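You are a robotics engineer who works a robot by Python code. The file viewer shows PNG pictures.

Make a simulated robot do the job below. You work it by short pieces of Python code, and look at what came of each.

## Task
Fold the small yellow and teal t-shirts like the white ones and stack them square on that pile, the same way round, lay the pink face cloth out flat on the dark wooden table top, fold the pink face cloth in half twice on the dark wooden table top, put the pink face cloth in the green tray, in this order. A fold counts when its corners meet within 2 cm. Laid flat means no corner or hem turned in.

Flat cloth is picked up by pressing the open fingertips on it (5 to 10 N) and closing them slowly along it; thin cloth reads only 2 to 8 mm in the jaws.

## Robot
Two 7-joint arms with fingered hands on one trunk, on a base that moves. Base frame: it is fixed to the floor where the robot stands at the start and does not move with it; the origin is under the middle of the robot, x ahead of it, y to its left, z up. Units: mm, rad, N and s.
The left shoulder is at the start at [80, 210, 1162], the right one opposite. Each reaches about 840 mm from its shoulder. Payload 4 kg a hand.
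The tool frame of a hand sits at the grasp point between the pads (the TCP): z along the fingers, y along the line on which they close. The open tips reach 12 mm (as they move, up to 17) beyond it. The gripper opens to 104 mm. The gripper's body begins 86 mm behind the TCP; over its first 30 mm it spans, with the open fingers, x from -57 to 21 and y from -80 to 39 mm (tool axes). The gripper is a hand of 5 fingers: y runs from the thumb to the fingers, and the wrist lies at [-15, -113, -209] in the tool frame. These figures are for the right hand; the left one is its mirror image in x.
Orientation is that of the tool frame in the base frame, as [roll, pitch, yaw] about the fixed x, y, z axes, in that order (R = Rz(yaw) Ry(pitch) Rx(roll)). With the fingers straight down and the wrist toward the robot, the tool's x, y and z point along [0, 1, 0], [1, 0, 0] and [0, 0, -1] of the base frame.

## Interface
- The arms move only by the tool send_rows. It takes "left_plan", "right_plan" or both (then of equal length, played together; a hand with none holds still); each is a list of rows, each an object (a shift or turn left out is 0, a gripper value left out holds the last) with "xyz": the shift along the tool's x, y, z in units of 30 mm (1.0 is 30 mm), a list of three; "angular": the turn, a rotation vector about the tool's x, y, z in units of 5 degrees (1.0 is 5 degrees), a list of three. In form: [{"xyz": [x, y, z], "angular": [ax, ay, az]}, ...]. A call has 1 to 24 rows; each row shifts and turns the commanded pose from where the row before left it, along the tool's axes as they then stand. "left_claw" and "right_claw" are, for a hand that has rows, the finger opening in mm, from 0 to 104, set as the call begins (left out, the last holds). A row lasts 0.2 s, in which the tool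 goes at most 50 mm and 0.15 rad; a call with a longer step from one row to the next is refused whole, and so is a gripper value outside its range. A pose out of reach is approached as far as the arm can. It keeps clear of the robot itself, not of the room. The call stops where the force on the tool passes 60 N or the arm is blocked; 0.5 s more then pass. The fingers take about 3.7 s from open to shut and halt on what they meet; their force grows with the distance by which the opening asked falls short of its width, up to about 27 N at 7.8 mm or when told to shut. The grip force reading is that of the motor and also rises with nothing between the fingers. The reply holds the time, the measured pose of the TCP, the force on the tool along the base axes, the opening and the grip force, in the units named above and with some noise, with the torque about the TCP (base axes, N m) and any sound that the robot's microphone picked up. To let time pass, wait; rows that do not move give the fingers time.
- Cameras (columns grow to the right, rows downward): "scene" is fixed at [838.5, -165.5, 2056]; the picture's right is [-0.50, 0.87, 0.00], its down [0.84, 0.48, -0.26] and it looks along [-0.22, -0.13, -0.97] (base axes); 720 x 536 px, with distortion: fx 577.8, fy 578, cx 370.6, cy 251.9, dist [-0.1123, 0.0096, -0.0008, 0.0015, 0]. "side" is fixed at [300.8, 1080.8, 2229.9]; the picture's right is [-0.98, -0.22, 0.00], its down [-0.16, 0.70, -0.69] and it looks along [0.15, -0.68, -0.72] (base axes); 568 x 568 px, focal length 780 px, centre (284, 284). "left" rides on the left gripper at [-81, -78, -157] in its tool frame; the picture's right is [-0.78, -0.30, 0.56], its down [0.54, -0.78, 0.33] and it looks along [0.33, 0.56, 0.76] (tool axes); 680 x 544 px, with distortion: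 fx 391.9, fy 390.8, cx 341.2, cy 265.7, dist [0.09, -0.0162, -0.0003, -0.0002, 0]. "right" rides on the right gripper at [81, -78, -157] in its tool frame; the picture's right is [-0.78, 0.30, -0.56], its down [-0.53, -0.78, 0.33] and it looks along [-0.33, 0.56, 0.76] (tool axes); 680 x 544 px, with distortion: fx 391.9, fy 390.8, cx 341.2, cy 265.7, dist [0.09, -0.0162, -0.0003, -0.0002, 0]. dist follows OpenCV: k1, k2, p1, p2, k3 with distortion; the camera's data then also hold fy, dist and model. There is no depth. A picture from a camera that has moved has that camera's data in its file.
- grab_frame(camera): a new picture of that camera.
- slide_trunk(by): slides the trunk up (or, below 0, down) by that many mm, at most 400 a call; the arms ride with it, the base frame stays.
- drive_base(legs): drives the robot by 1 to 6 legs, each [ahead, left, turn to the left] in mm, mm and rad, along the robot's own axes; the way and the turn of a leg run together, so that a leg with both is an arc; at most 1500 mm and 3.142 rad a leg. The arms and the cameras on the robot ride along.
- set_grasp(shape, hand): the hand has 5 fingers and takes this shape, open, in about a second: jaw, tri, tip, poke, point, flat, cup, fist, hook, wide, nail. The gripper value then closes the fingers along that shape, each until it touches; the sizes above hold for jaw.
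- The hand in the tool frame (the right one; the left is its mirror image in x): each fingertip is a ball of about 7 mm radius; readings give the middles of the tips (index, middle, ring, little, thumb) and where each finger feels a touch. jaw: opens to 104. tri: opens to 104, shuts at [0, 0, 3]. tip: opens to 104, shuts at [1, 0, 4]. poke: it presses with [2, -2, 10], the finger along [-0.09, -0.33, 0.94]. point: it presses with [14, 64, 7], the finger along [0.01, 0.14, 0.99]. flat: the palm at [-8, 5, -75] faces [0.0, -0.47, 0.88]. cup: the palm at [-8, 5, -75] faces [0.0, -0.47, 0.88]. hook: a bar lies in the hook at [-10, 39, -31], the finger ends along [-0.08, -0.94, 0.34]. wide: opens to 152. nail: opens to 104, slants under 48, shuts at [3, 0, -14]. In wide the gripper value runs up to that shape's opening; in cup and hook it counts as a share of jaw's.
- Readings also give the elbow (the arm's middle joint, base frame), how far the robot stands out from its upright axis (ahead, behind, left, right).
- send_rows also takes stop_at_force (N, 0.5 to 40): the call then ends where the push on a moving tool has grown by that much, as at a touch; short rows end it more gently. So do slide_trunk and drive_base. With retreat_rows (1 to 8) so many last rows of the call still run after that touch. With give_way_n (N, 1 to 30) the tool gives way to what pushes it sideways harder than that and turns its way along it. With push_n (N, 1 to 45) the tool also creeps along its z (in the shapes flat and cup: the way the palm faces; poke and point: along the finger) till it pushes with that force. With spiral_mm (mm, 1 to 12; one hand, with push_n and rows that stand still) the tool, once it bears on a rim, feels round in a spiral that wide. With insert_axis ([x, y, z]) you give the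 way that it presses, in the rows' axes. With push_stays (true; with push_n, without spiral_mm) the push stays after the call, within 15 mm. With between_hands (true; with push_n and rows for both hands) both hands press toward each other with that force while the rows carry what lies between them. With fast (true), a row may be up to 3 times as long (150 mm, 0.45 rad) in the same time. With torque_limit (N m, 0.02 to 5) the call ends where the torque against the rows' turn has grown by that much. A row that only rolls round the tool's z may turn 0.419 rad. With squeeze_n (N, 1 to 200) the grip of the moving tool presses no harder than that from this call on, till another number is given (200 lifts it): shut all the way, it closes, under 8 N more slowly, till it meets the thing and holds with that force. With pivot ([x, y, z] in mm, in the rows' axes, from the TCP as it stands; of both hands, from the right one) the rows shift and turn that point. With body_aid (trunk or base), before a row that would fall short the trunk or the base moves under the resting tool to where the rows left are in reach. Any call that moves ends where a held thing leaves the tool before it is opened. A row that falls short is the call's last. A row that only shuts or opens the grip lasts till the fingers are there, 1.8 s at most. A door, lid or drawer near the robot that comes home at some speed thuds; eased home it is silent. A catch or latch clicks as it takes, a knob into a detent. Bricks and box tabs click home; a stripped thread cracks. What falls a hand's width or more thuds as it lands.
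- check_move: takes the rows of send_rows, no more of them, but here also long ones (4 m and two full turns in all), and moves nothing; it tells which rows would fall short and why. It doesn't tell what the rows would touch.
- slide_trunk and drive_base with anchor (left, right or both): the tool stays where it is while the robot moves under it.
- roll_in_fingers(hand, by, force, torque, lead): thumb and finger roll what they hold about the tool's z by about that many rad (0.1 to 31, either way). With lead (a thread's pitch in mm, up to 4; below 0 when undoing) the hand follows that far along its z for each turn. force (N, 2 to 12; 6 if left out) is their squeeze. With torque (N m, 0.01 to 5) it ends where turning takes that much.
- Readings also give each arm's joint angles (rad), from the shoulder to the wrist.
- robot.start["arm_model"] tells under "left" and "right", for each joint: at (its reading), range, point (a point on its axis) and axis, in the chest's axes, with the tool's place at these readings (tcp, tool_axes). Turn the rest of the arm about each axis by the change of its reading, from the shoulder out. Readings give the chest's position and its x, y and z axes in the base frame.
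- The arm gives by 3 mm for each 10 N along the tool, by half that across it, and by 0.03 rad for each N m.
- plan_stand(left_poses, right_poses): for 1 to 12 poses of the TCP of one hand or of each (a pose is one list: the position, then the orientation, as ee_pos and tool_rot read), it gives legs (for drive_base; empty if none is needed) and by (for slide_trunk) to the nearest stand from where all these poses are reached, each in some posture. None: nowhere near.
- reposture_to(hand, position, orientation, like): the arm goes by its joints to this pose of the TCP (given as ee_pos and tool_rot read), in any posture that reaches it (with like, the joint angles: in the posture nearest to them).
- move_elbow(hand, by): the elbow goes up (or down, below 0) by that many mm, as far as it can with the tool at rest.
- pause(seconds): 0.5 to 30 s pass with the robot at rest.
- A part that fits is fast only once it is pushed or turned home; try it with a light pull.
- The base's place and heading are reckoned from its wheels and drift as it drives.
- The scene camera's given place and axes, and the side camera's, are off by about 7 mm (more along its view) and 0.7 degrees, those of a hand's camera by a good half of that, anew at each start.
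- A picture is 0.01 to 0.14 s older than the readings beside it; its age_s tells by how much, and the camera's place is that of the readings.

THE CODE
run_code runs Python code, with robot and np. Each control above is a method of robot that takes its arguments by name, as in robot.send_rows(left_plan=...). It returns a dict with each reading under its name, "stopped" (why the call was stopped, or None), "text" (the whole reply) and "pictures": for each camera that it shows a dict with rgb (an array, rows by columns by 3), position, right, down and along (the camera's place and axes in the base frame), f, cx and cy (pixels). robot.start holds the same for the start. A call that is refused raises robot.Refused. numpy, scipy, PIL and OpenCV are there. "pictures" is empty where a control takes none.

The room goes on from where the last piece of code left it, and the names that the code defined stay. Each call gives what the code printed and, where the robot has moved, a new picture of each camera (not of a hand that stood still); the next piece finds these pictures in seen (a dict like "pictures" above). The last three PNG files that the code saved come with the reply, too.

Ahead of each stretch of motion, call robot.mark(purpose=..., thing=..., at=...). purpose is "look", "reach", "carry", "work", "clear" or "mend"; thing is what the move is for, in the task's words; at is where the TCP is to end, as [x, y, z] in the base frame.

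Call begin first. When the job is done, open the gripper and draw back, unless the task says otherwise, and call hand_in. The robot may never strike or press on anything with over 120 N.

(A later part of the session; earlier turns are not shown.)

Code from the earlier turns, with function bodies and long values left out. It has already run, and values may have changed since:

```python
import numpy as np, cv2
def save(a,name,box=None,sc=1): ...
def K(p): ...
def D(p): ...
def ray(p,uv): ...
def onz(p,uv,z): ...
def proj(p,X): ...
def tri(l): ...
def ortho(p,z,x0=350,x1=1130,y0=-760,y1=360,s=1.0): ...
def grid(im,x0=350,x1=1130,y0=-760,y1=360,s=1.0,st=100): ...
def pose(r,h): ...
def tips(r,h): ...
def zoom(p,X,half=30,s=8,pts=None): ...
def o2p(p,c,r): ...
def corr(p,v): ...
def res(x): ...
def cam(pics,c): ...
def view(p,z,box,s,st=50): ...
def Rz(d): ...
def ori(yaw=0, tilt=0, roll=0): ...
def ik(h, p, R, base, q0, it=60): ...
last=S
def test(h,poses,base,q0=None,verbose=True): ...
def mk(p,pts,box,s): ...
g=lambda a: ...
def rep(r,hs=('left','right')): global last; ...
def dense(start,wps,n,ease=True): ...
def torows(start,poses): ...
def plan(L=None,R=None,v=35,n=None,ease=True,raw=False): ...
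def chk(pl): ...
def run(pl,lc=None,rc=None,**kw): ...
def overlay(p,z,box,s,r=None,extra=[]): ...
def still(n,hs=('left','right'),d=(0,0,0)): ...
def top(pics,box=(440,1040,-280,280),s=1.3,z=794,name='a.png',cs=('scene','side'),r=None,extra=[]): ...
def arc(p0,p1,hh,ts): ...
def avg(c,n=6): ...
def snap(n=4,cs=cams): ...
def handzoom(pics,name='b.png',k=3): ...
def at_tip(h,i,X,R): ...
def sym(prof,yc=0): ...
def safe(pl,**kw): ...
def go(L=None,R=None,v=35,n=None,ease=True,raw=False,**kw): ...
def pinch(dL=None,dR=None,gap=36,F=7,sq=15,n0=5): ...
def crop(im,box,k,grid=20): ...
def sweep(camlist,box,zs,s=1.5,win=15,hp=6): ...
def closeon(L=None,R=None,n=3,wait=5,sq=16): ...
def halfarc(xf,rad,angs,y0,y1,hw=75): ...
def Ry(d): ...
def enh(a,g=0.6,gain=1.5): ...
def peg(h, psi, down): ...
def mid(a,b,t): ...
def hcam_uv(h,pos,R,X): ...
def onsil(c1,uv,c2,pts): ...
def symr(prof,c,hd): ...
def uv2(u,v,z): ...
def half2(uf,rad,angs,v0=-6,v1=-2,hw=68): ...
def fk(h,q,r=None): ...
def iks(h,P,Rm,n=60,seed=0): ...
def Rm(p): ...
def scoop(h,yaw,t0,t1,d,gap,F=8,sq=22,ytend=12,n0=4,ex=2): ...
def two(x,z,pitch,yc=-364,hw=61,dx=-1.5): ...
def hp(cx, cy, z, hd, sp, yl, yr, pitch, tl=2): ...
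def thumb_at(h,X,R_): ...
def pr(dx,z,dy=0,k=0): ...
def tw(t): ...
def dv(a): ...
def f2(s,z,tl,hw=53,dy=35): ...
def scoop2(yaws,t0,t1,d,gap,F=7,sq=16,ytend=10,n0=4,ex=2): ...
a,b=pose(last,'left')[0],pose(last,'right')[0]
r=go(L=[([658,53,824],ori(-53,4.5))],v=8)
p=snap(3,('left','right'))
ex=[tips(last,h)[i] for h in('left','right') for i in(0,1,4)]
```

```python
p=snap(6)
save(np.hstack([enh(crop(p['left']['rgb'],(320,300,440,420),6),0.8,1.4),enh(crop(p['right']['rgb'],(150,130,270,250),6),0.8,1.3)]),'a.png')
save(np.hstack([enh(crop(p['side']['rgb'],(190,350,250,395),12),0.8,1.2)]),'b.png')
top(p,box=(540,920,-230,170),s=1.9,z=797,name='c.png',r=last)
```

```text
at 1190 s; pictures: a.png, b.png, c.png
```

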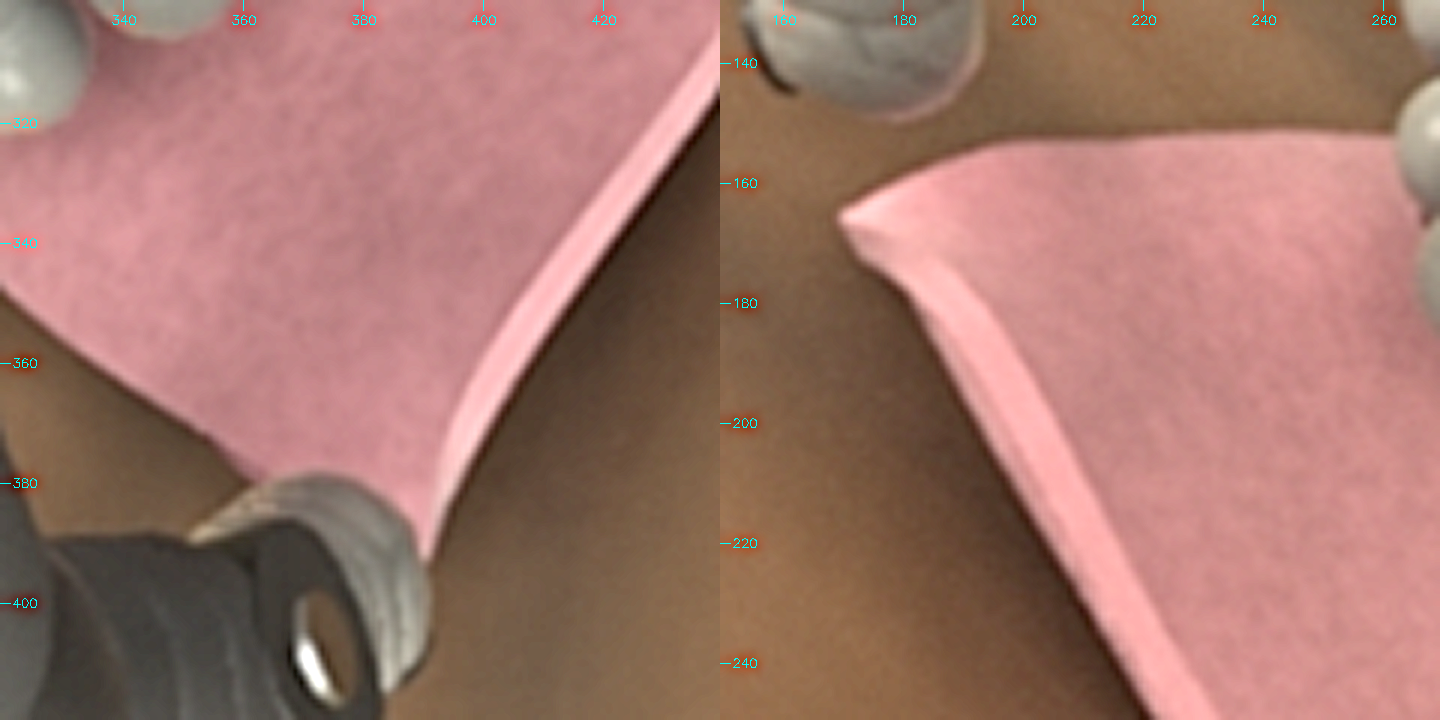

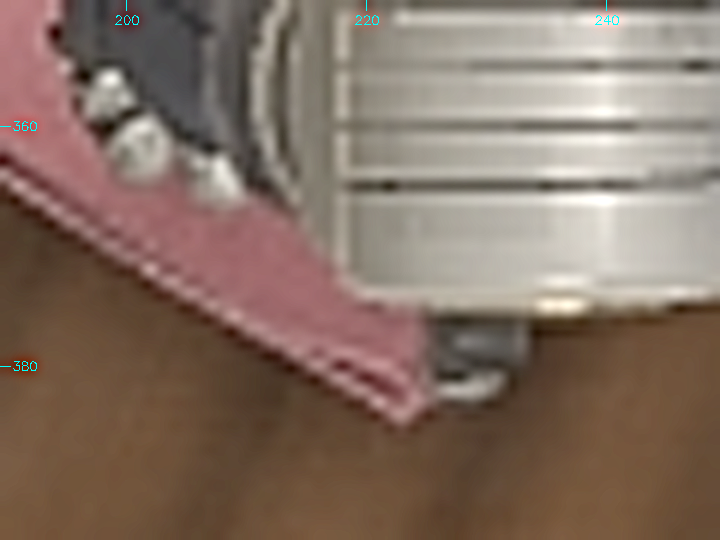

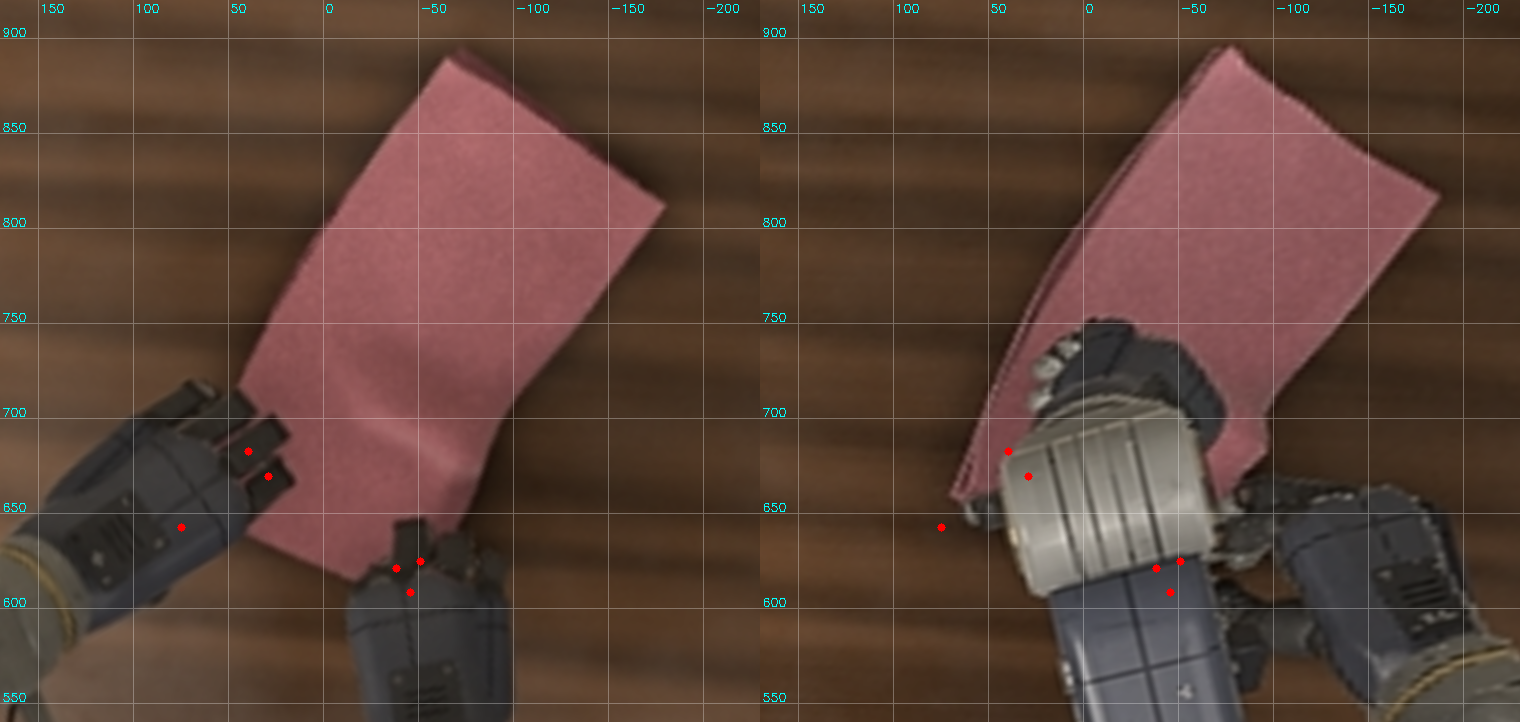

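```python
L=[([656.5,47.5,820],ori(-53,4)),([656.5,47.5,807],ori(-53,4))]
print(robot.check_move(**plan(L+[([660.5,42,805],ori(-53,13))],None,raw=True))['text'][:200])
r=go(L,None,v=8,lc=46)
r=scoop2({'left':-53},4,13,7,46,F=9,n0=5,ex=2.5)
p=snap(3,('left','right'))
save(np.hstack([enh(crop(p['left']['rgb'],(290,270,430,420),5),1.0,1.3),enh(crop(p['right']['rgb'],(150,110,290,260),5),1.0,1.2)]),'a.png')
```

```text
every row is in reach
left fingertips at the last pose, as now bent (base frame): [[672.0, 17.0, 807.0], [685.0, 27.0, 807.0], [699.0, 37.0, 811.0], [710.0, 47.0, 823.0], [645.0, 62.0, 796.0]]
t 1191.1 stopped None base [276.4, -98.1, 0.006] chest 1273.0
  l [656.5, 46.6, 806.7] [176.   0.  37.] F [0.1, 1.2, 1.1] gap 44.4 gf 0.1 el [305.0, 64.0, 980.0]
  >> left joints allow a turn about the tool's z of: [3.316, -0.698]
t 1192.4 stopped None base [276.4, -98.1, 0.006] chest 1273.1
  l [656.7, 46.4, 804.2] [176.   0.  37.] F [-0.1, -0.1, 8.6] gap 46.2 gf 0.1 el [307.0, 67.0, 979.0]
  >> left_mean force: [-0.12, 0.72, 6.18] | left_touch: [-, -, -, -, [-4.2, -34.2, 12.4]] | right_mean force: [1.08, 2.72, 2.08] | left joints allow a turn about the tool's z of: [3.316, -0.698]
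left [[669.7, 18.8, 803.0], [682.8, 28.9, 802.8], [638.9, 71.5, 798.6]]
t 1195.3 stopped None base [276.4, -98.1, 0.006] chest 1273.0
  l [661.0, 40.2, 805.6] [167.   0.  37.] F [-1.3, -0.1, 8.1] gap 0.0 gf 16.0 el [303.0, 54.0, 982.0]
  >> left_mean force: [-1.33, 0.41, 9.54] | left_touch: [-, -, -, -, [-3.8, -16.1, 12.8]] | right_mean force: [2.26, 2.43, 1.19] | left joints allow a turn about the tool's z of: [4.189, -0.524]
left [8.7, 8.1, -0.2, 2.3, -12.1] [[661.9, 28.8, 802.4], [674.9, 39.4, 802.6], [654.0, 48.8, 799.8]]
at 1195 s; pictures: scene, left, side, a.png
```

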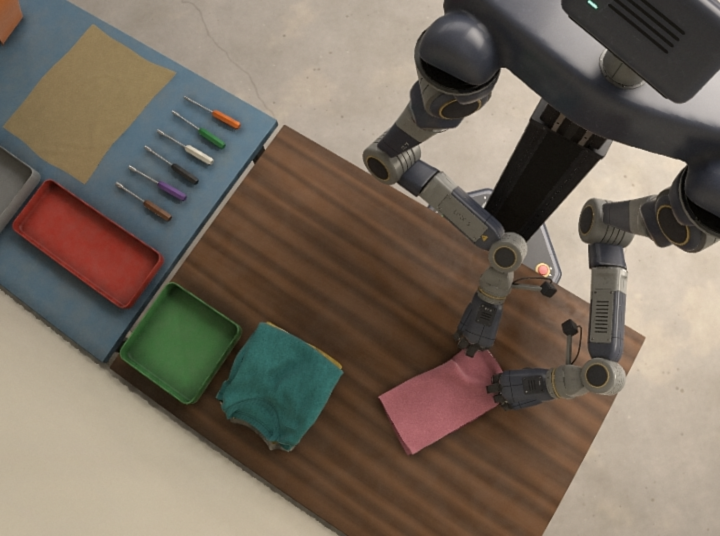

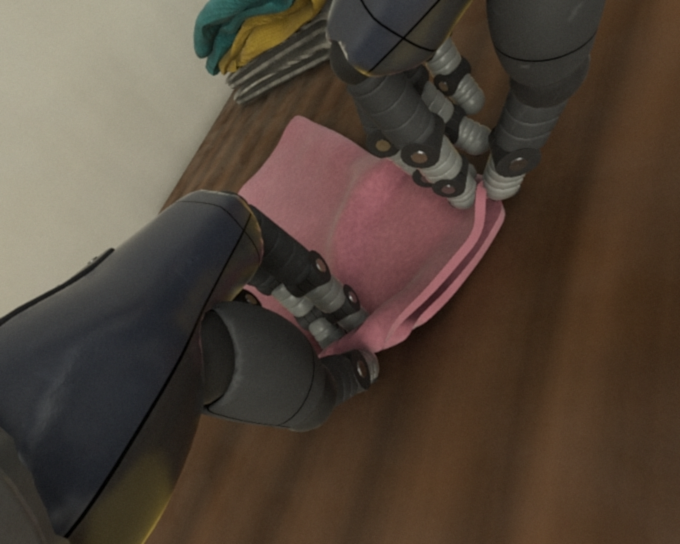

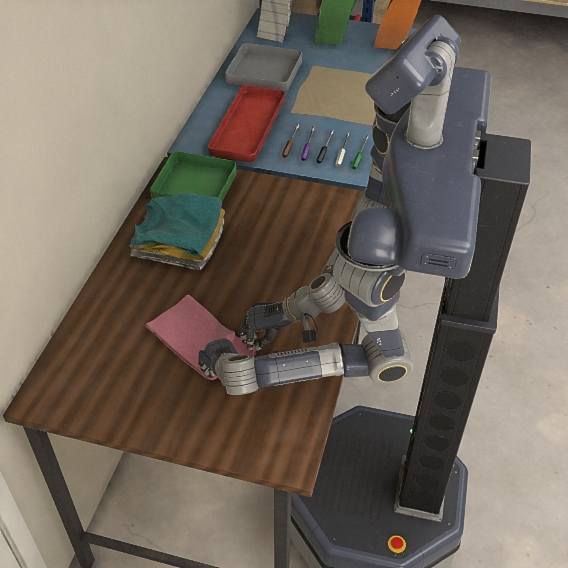

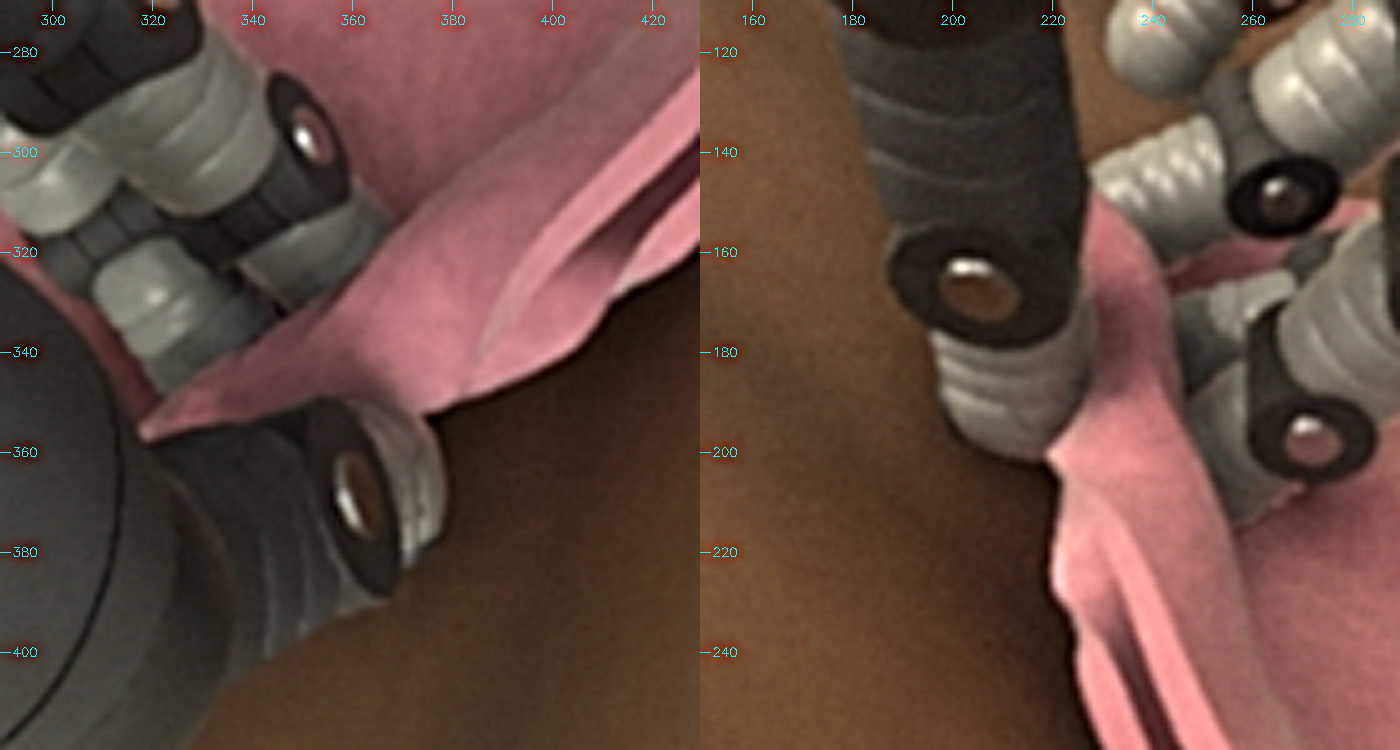

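```python
robot.mark(purpose='work',thing='pink face cloth second fold',at=[675,43,850])
a,b=pose(last,'left')[0],pose(last,'right')[0]; print(a,b)
r=go([(a+[2,2,18],ori(-56,13)),(a+[13,3,45],ori(-62,13))],[(b+[-1,1,18],ori(10,14)),(b+[2,1,43],ori(5,13))],v=9)
print([t[1] for t in r['left_fingertips']],[t[1] for t in r['right_fingertips']])
p=snap(4)
top(p,box=(580,920,-230,130),s=2.1,z=797,name='c.png',r=last)
```

```text
[661.   40.2 805.6] [614.4 -42.3 808.2]
t 1197.2 stopped None base [276.4, -98.1, 0.006] chest 1273.0
  l [673.2, 43.0, 847.1] [167.   0.  28.] F [-3.0, -0.7, -1.6] gap 0.0 gf 16.3 el [330.0, 99.0, 974.0]
  r [617.2, -39.8, 850.2] [167.   0.  96.] F [1.6, 2.6, -1.6] gap 0.0 gf 16.1 el [368.0, -351.0, 976.0]
  >> left joints allow a turn about the tool's z of: [3.142, -1.047] | right joints allow a turn about the tool's z of: [2.793, -1.745]
[8.7, 5.9, 0.0, 2.3, -10.9] [5.8, 7.0, -0.4, 2.3, -8.7]
at 1197 s; pictures: scene, right, left, side, c.png
```

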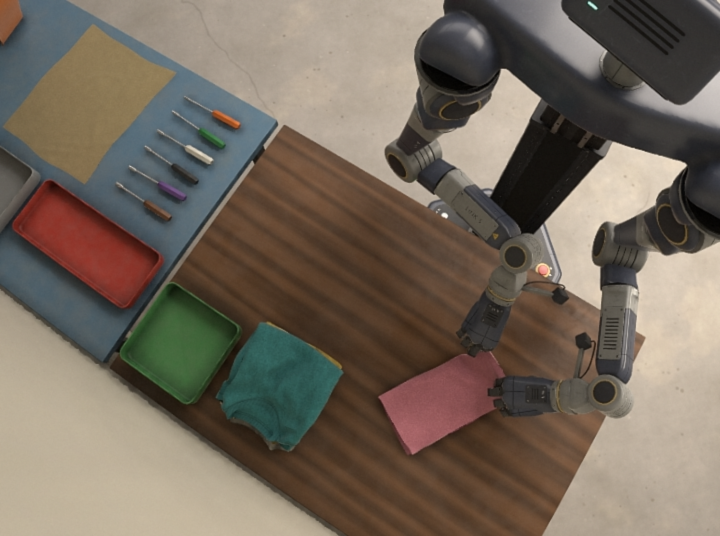

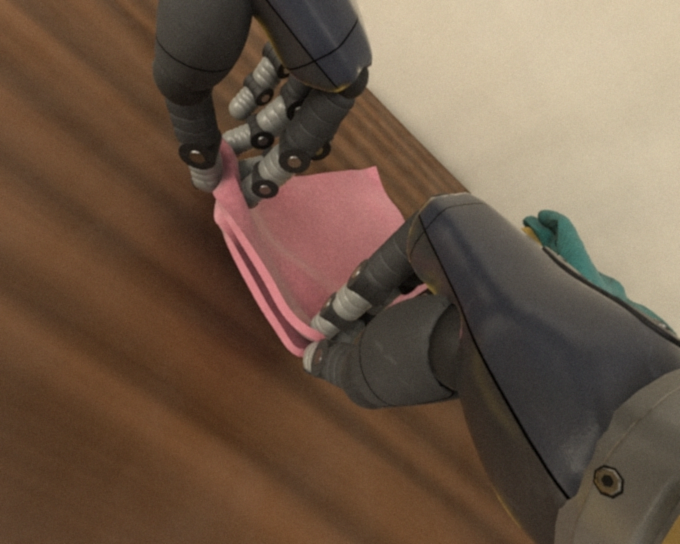

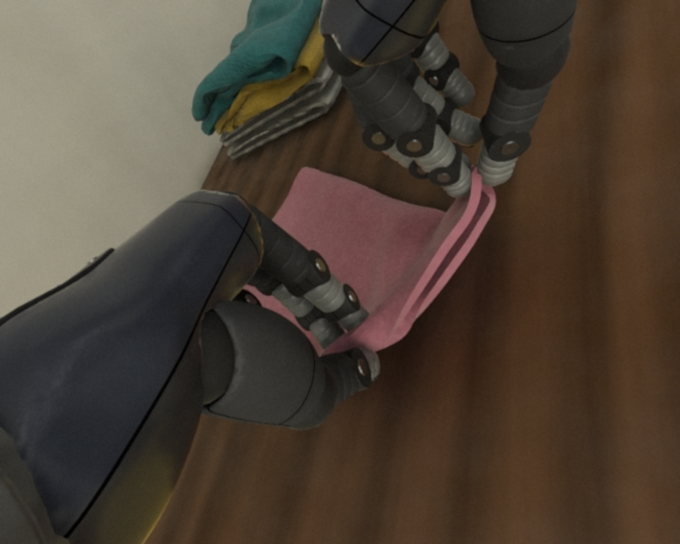

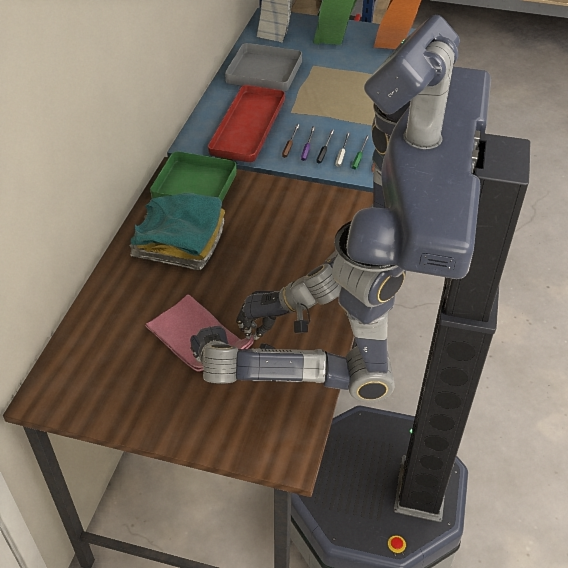

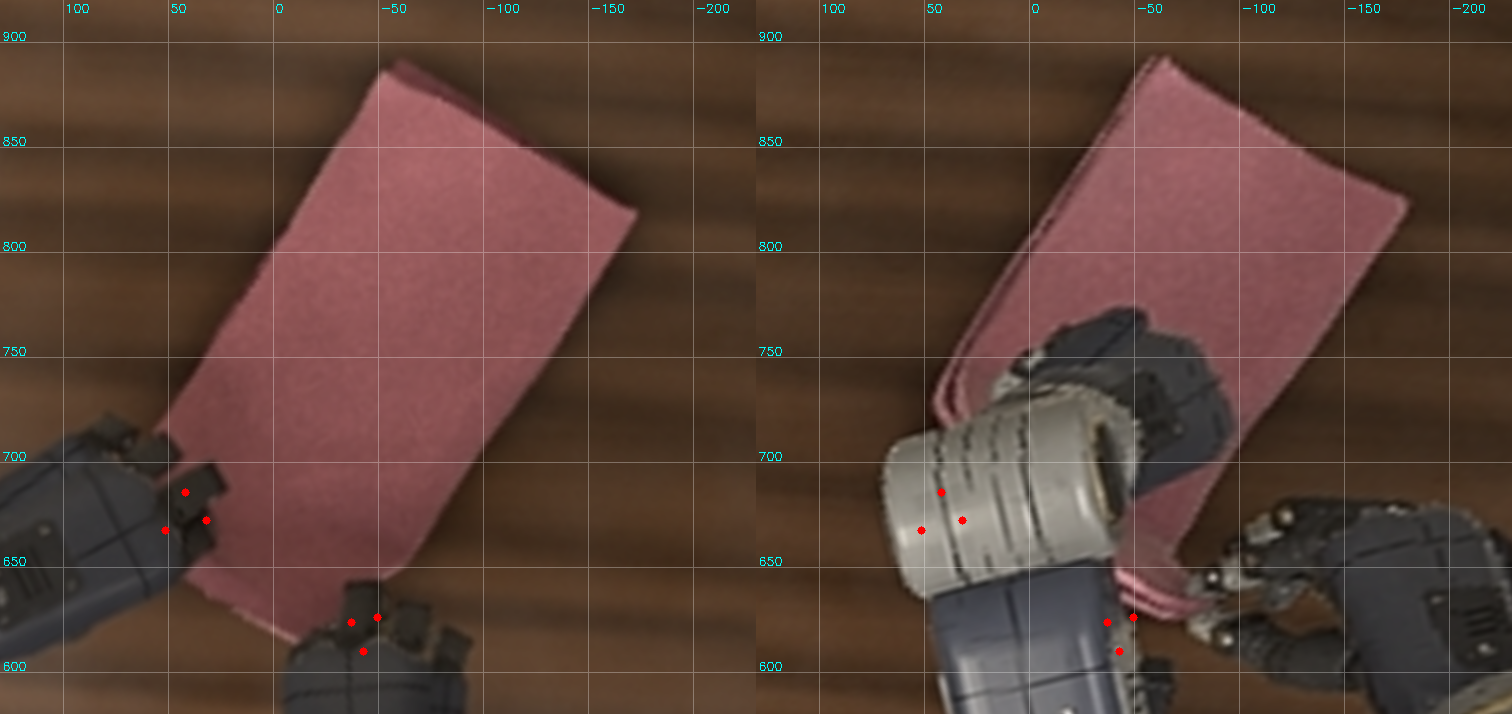

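```python
U,V=dv(-32),dv(58); FL=np.array([886.5,-52,0]); FR=np.array([816.,-169,0])
def g2(ul,ur,z,tl,vl=25,vr=15,yl=-64,yr=4): return (FL+U*ul-V*vl+[0,0,z],ori(yl,tl)),(FR+U*ur+V*vr+[0,0,z],ori(yr,tl))
W=[g2(-192,-194,876,9),g2(-145,-140,889,2),g2(-100,-90,876,-7),g2(-70,-58,850,-14),g2(-56,-43,828,-18)]
robot.mark(purpose='work',thing='pink face cloth second fold',at=list(W[-1][0][0].round()))
r=go([w[0] for w in W],[w[1] for w in W],v=14)
print([t[1] for t in r['left_fingertips']],[t[1] for t in r['right_fingertips']])
p=snap(4)
top(p,box=(660,920,-230,70),s=2.5,z=802,name='c.png',r=last)
save(np.hstack([overlay(cam(p,c),802,(660,920,-230,70),2.5,None,[]) for c in('left','right')]),'b.png')
```

```text
t 1202.8 stopped None base [276.4, -98.1, 0.006] chest 1272.8
  l [827.3, -45.4, 828.8] [-162.   -0.   26.] F [-1.6, -3.3, 2.3] gap 0.0 gf 15.8 el [558.0, 154.0, 1057.0]
  r [787.3, -132.7, 829.0] [-162.   -0.   94.] F [2.3, 4.5, 1.1] gap 0.0 gf 16.0 el [528.0, -361.0, 1033.0]
  >> left joints allow a turn about the tool's z of: [0.698, -0.873] | right joints allow a turn about the tool's z of: [0.873, -1.745]
[8.7, 6.4, 0.0, 2.3, -10.9] [5.0, 6.9, -0.4, 2.3, -10.1]
at 1203 s; pictures: scene, right, left, side, c.png, b.png
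```

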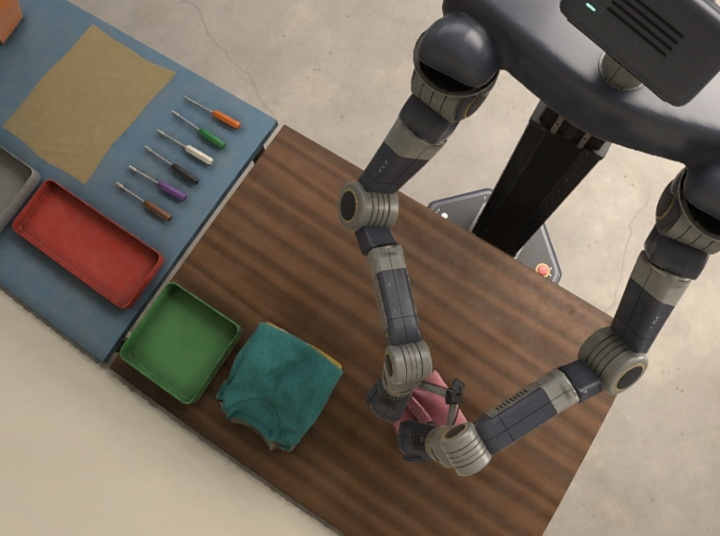

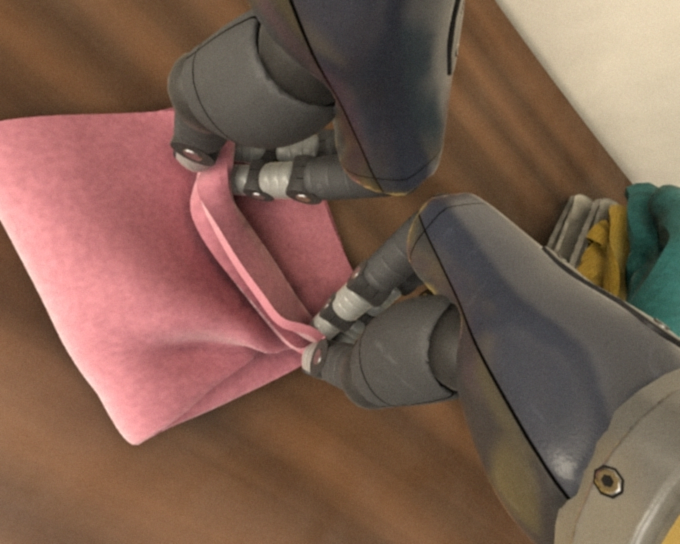

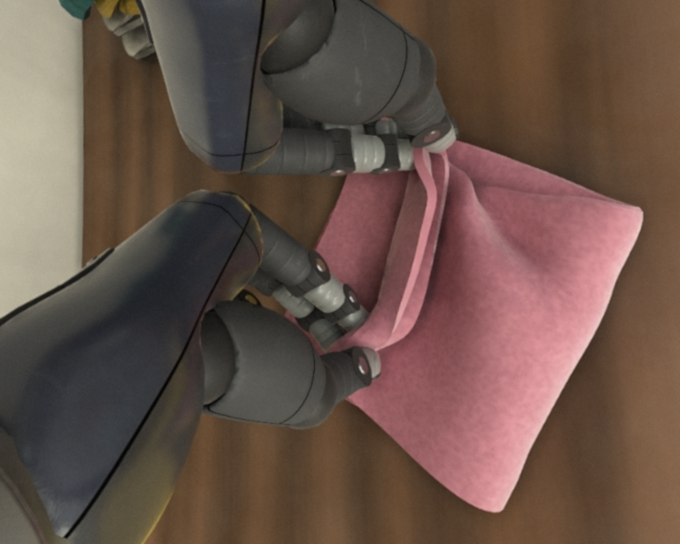

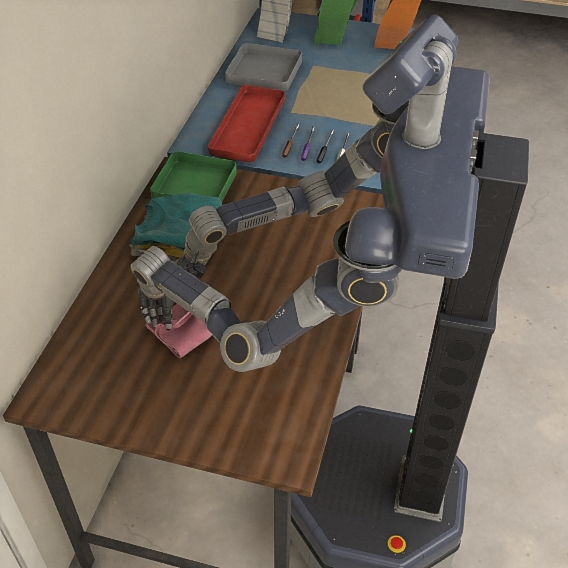

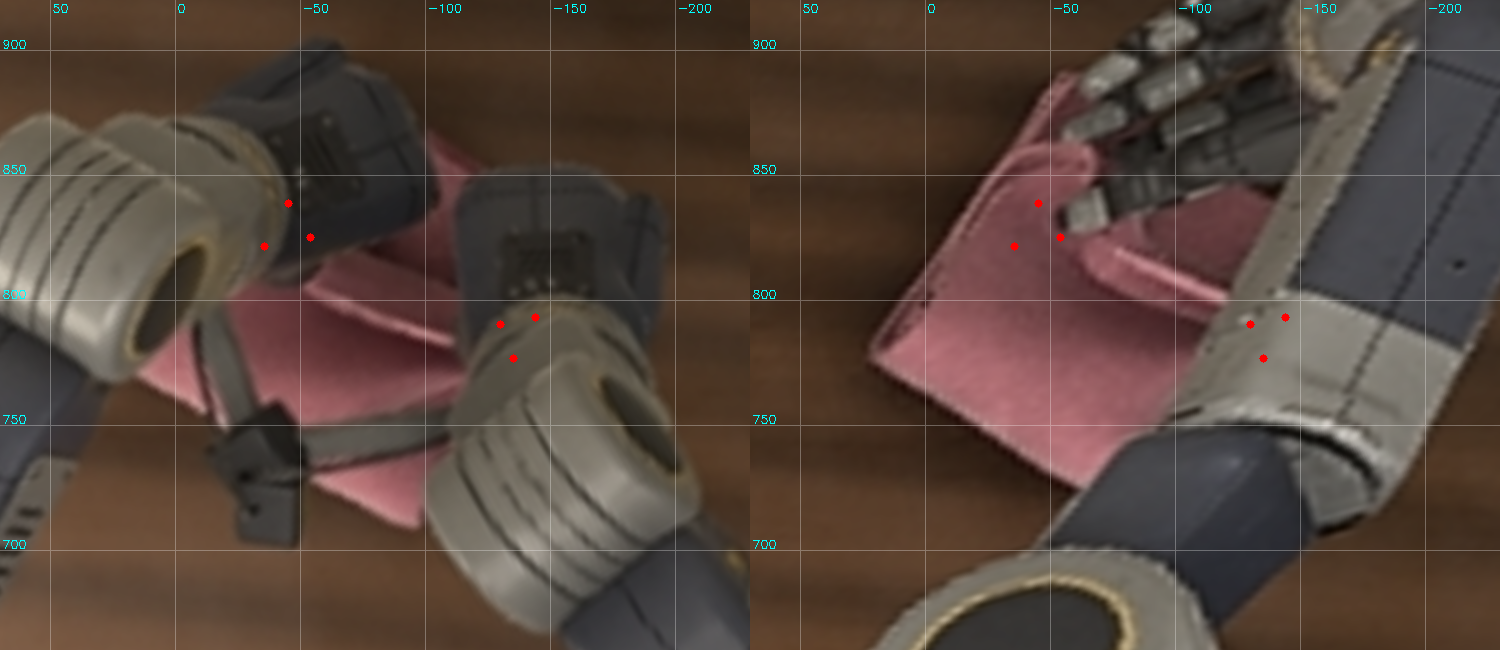

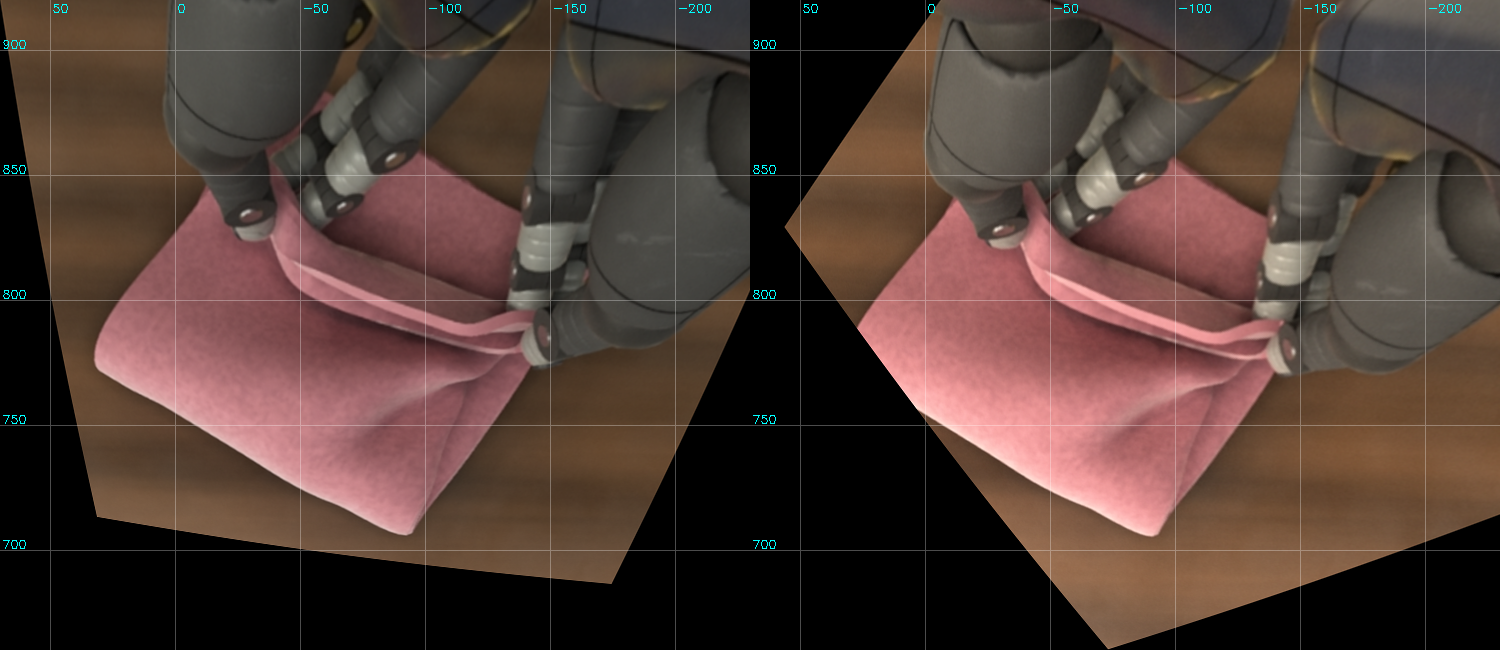

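```python
W=[g2(-44,-43,825,-18,vl=24,vr=14)]
r=go([w[0] for w in W],[w[1] for w in W],v=6)
robot.mark(purpose='clear',thing='pink face cloth',at=[870,-40,860])
W=[g2(-27,-26,826,-8,vl=21,vr=12,yl=-62,yr=2)]
r=go([w[0] for w in W],[w[1] for w in W],n=6,ease=False,lc=32,rc=32)
print(tips(r,'left')[[0,4]].round(),tips(r,'right')[[0,4]].round())
p=snap(3)
save(np.hstack([overlay(cam(p,c),808,(660,920,-230,70),2.5,None,[tips(r,'left')[4],tips(r,'right')[4]]) for c in('left','side')]),'b.png')
```

```text
t 1203.6 stopped None base [276.4, -98.1, 0.006] chest 1272.7
  l [836.0, -49.9, 825.4] [-162.    0.   26.] F [-4.2, -5.1, 0.4] gap 0.0 gf 15.6 el [568.0, 145.0, 1065.0]
  r [787.7, -134.4, 825.3] [-162.    0.   94.] F [3.9, 4.7, 2.6] gap 0.0 gf 16.3 el [527.0, -361.0, 1032.0]
  >> left joints allow a turn about the tool's z of: [0.524, -0.873] | right joints allow a turn about the tool's z of: [0.873, -1.745]
t 1205.1 stopped None base [276.4, -98.1, 0.006] chest 1272.8
  l [853.2, -51.8, 825.1] [-171.   -0.   28.] F [-1.6, 0.5, -0.6] gap 32.7 gf 0.1 el [552.0, 155.0, 1052.0]
  r [798.9, -147.4, 824.0] [-171.    0.   92.] F [-0.3, 1.5, -0.5] gap 32.7 gf 0.0 el [499.0, -370.0, 1017.0]
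  >> left joints allow a turn about the tool's z of: [0.524, -1.222] | right joints allow a turn about the tool's z of: [1.222, -1.92]
[[857. -74. 818.]
 [842. -29. 826.]] [[ 820. -141.  816.]
 [ 775. -149.  824.]]
at 1205 s; pictures: scene, right, left, side, b.png
```

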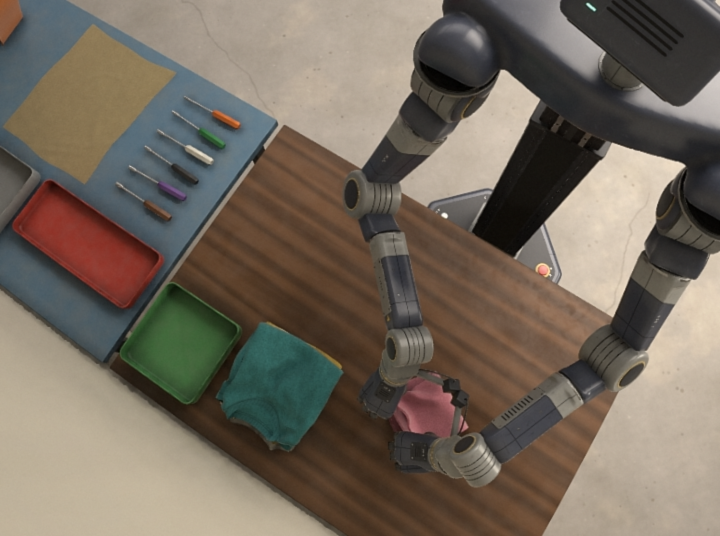

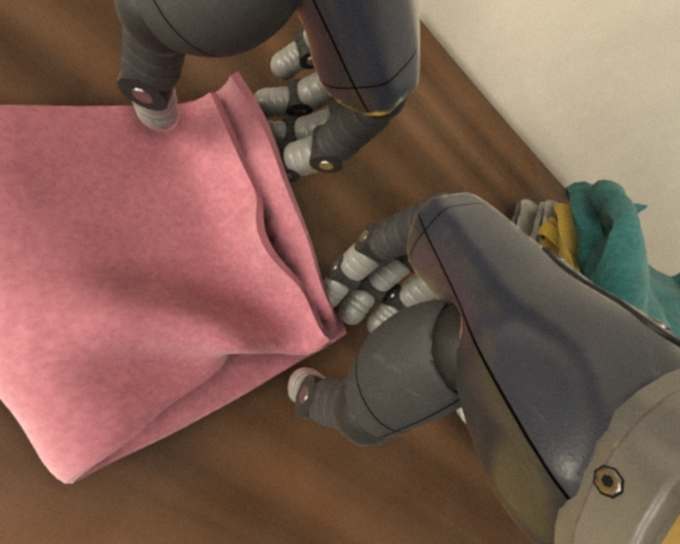

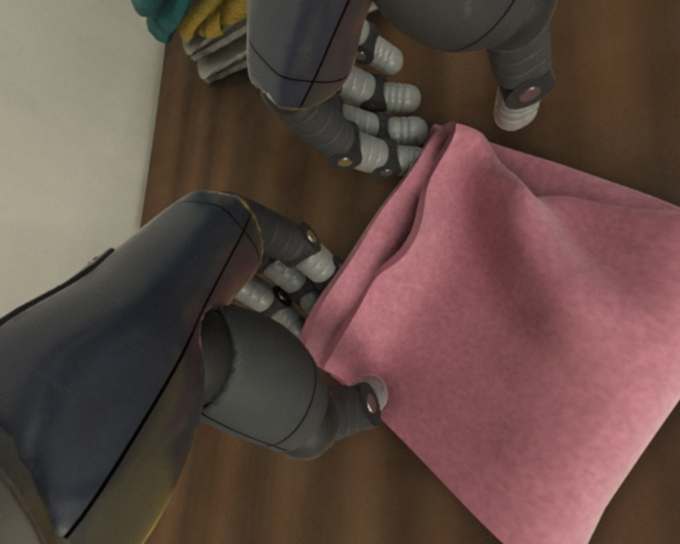

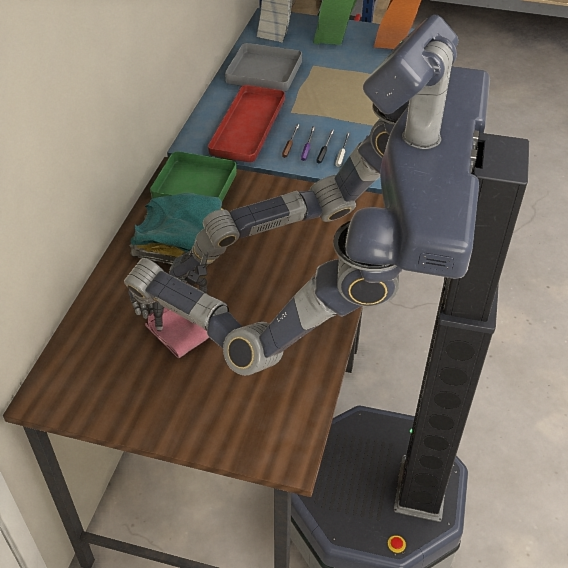

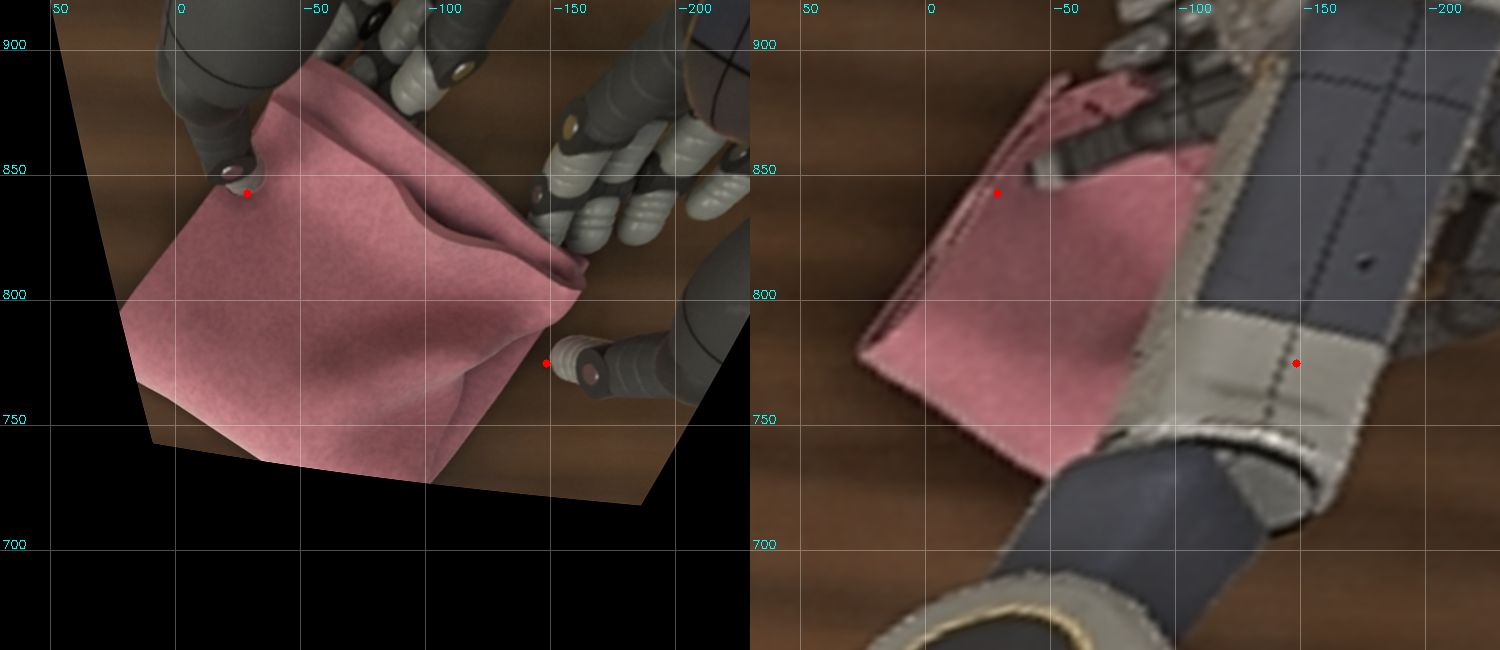

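```python
W=[g2(-8,-7,830,0,vl=16,vr=8,yl=-60,yr=2),g2(4,5,846,4,vl=4,vr=-2,yl=-58,yr=4)]
L=[w[0] for w in W]+[([885,10,885],ori(-58,4)),([800,110,925],ori(-55,4))]
R=[w[1] for w in W]+[([805,-180,888],ori(20,4)),([715,-195,905],ori(50,4))]
r=go(L,R,v=22)
p=snap(6)
top(p,box=(660,920,-230,70),s=2.5,z=802,name='c.png',r=last)
save(np.hstack([overlay(cam(p,c),802,(660,920,-230,70),2.5,None,[]) for c in('left','right')]),'b.png')
```

```text
t 1209.6 stopped None base [276.4, -98.1, 0.006] chest 1272.9
  l [799.2, 109.9, 923.9] [176.  -0.  35.] F [-0.4, -0.6, -1.0] gap 32.7 gf 0.0 el [456.0, 218.0, 1012.0]
  r [715.4, -194.5, 905.0] [176.   0. 140.] F [-0.3, 0.5, -0.3] gap 32.7 gf 0.0 el [396.0, -443.0, 1007.0]
  >> left joints allow a turn about the tool's z of: [2.269, -2.443] | right joints allow a turn about the tool's z of: [1.92, -3.142]
at 1210 s; pictures: scene, right, left, side, c.png, b.png
```

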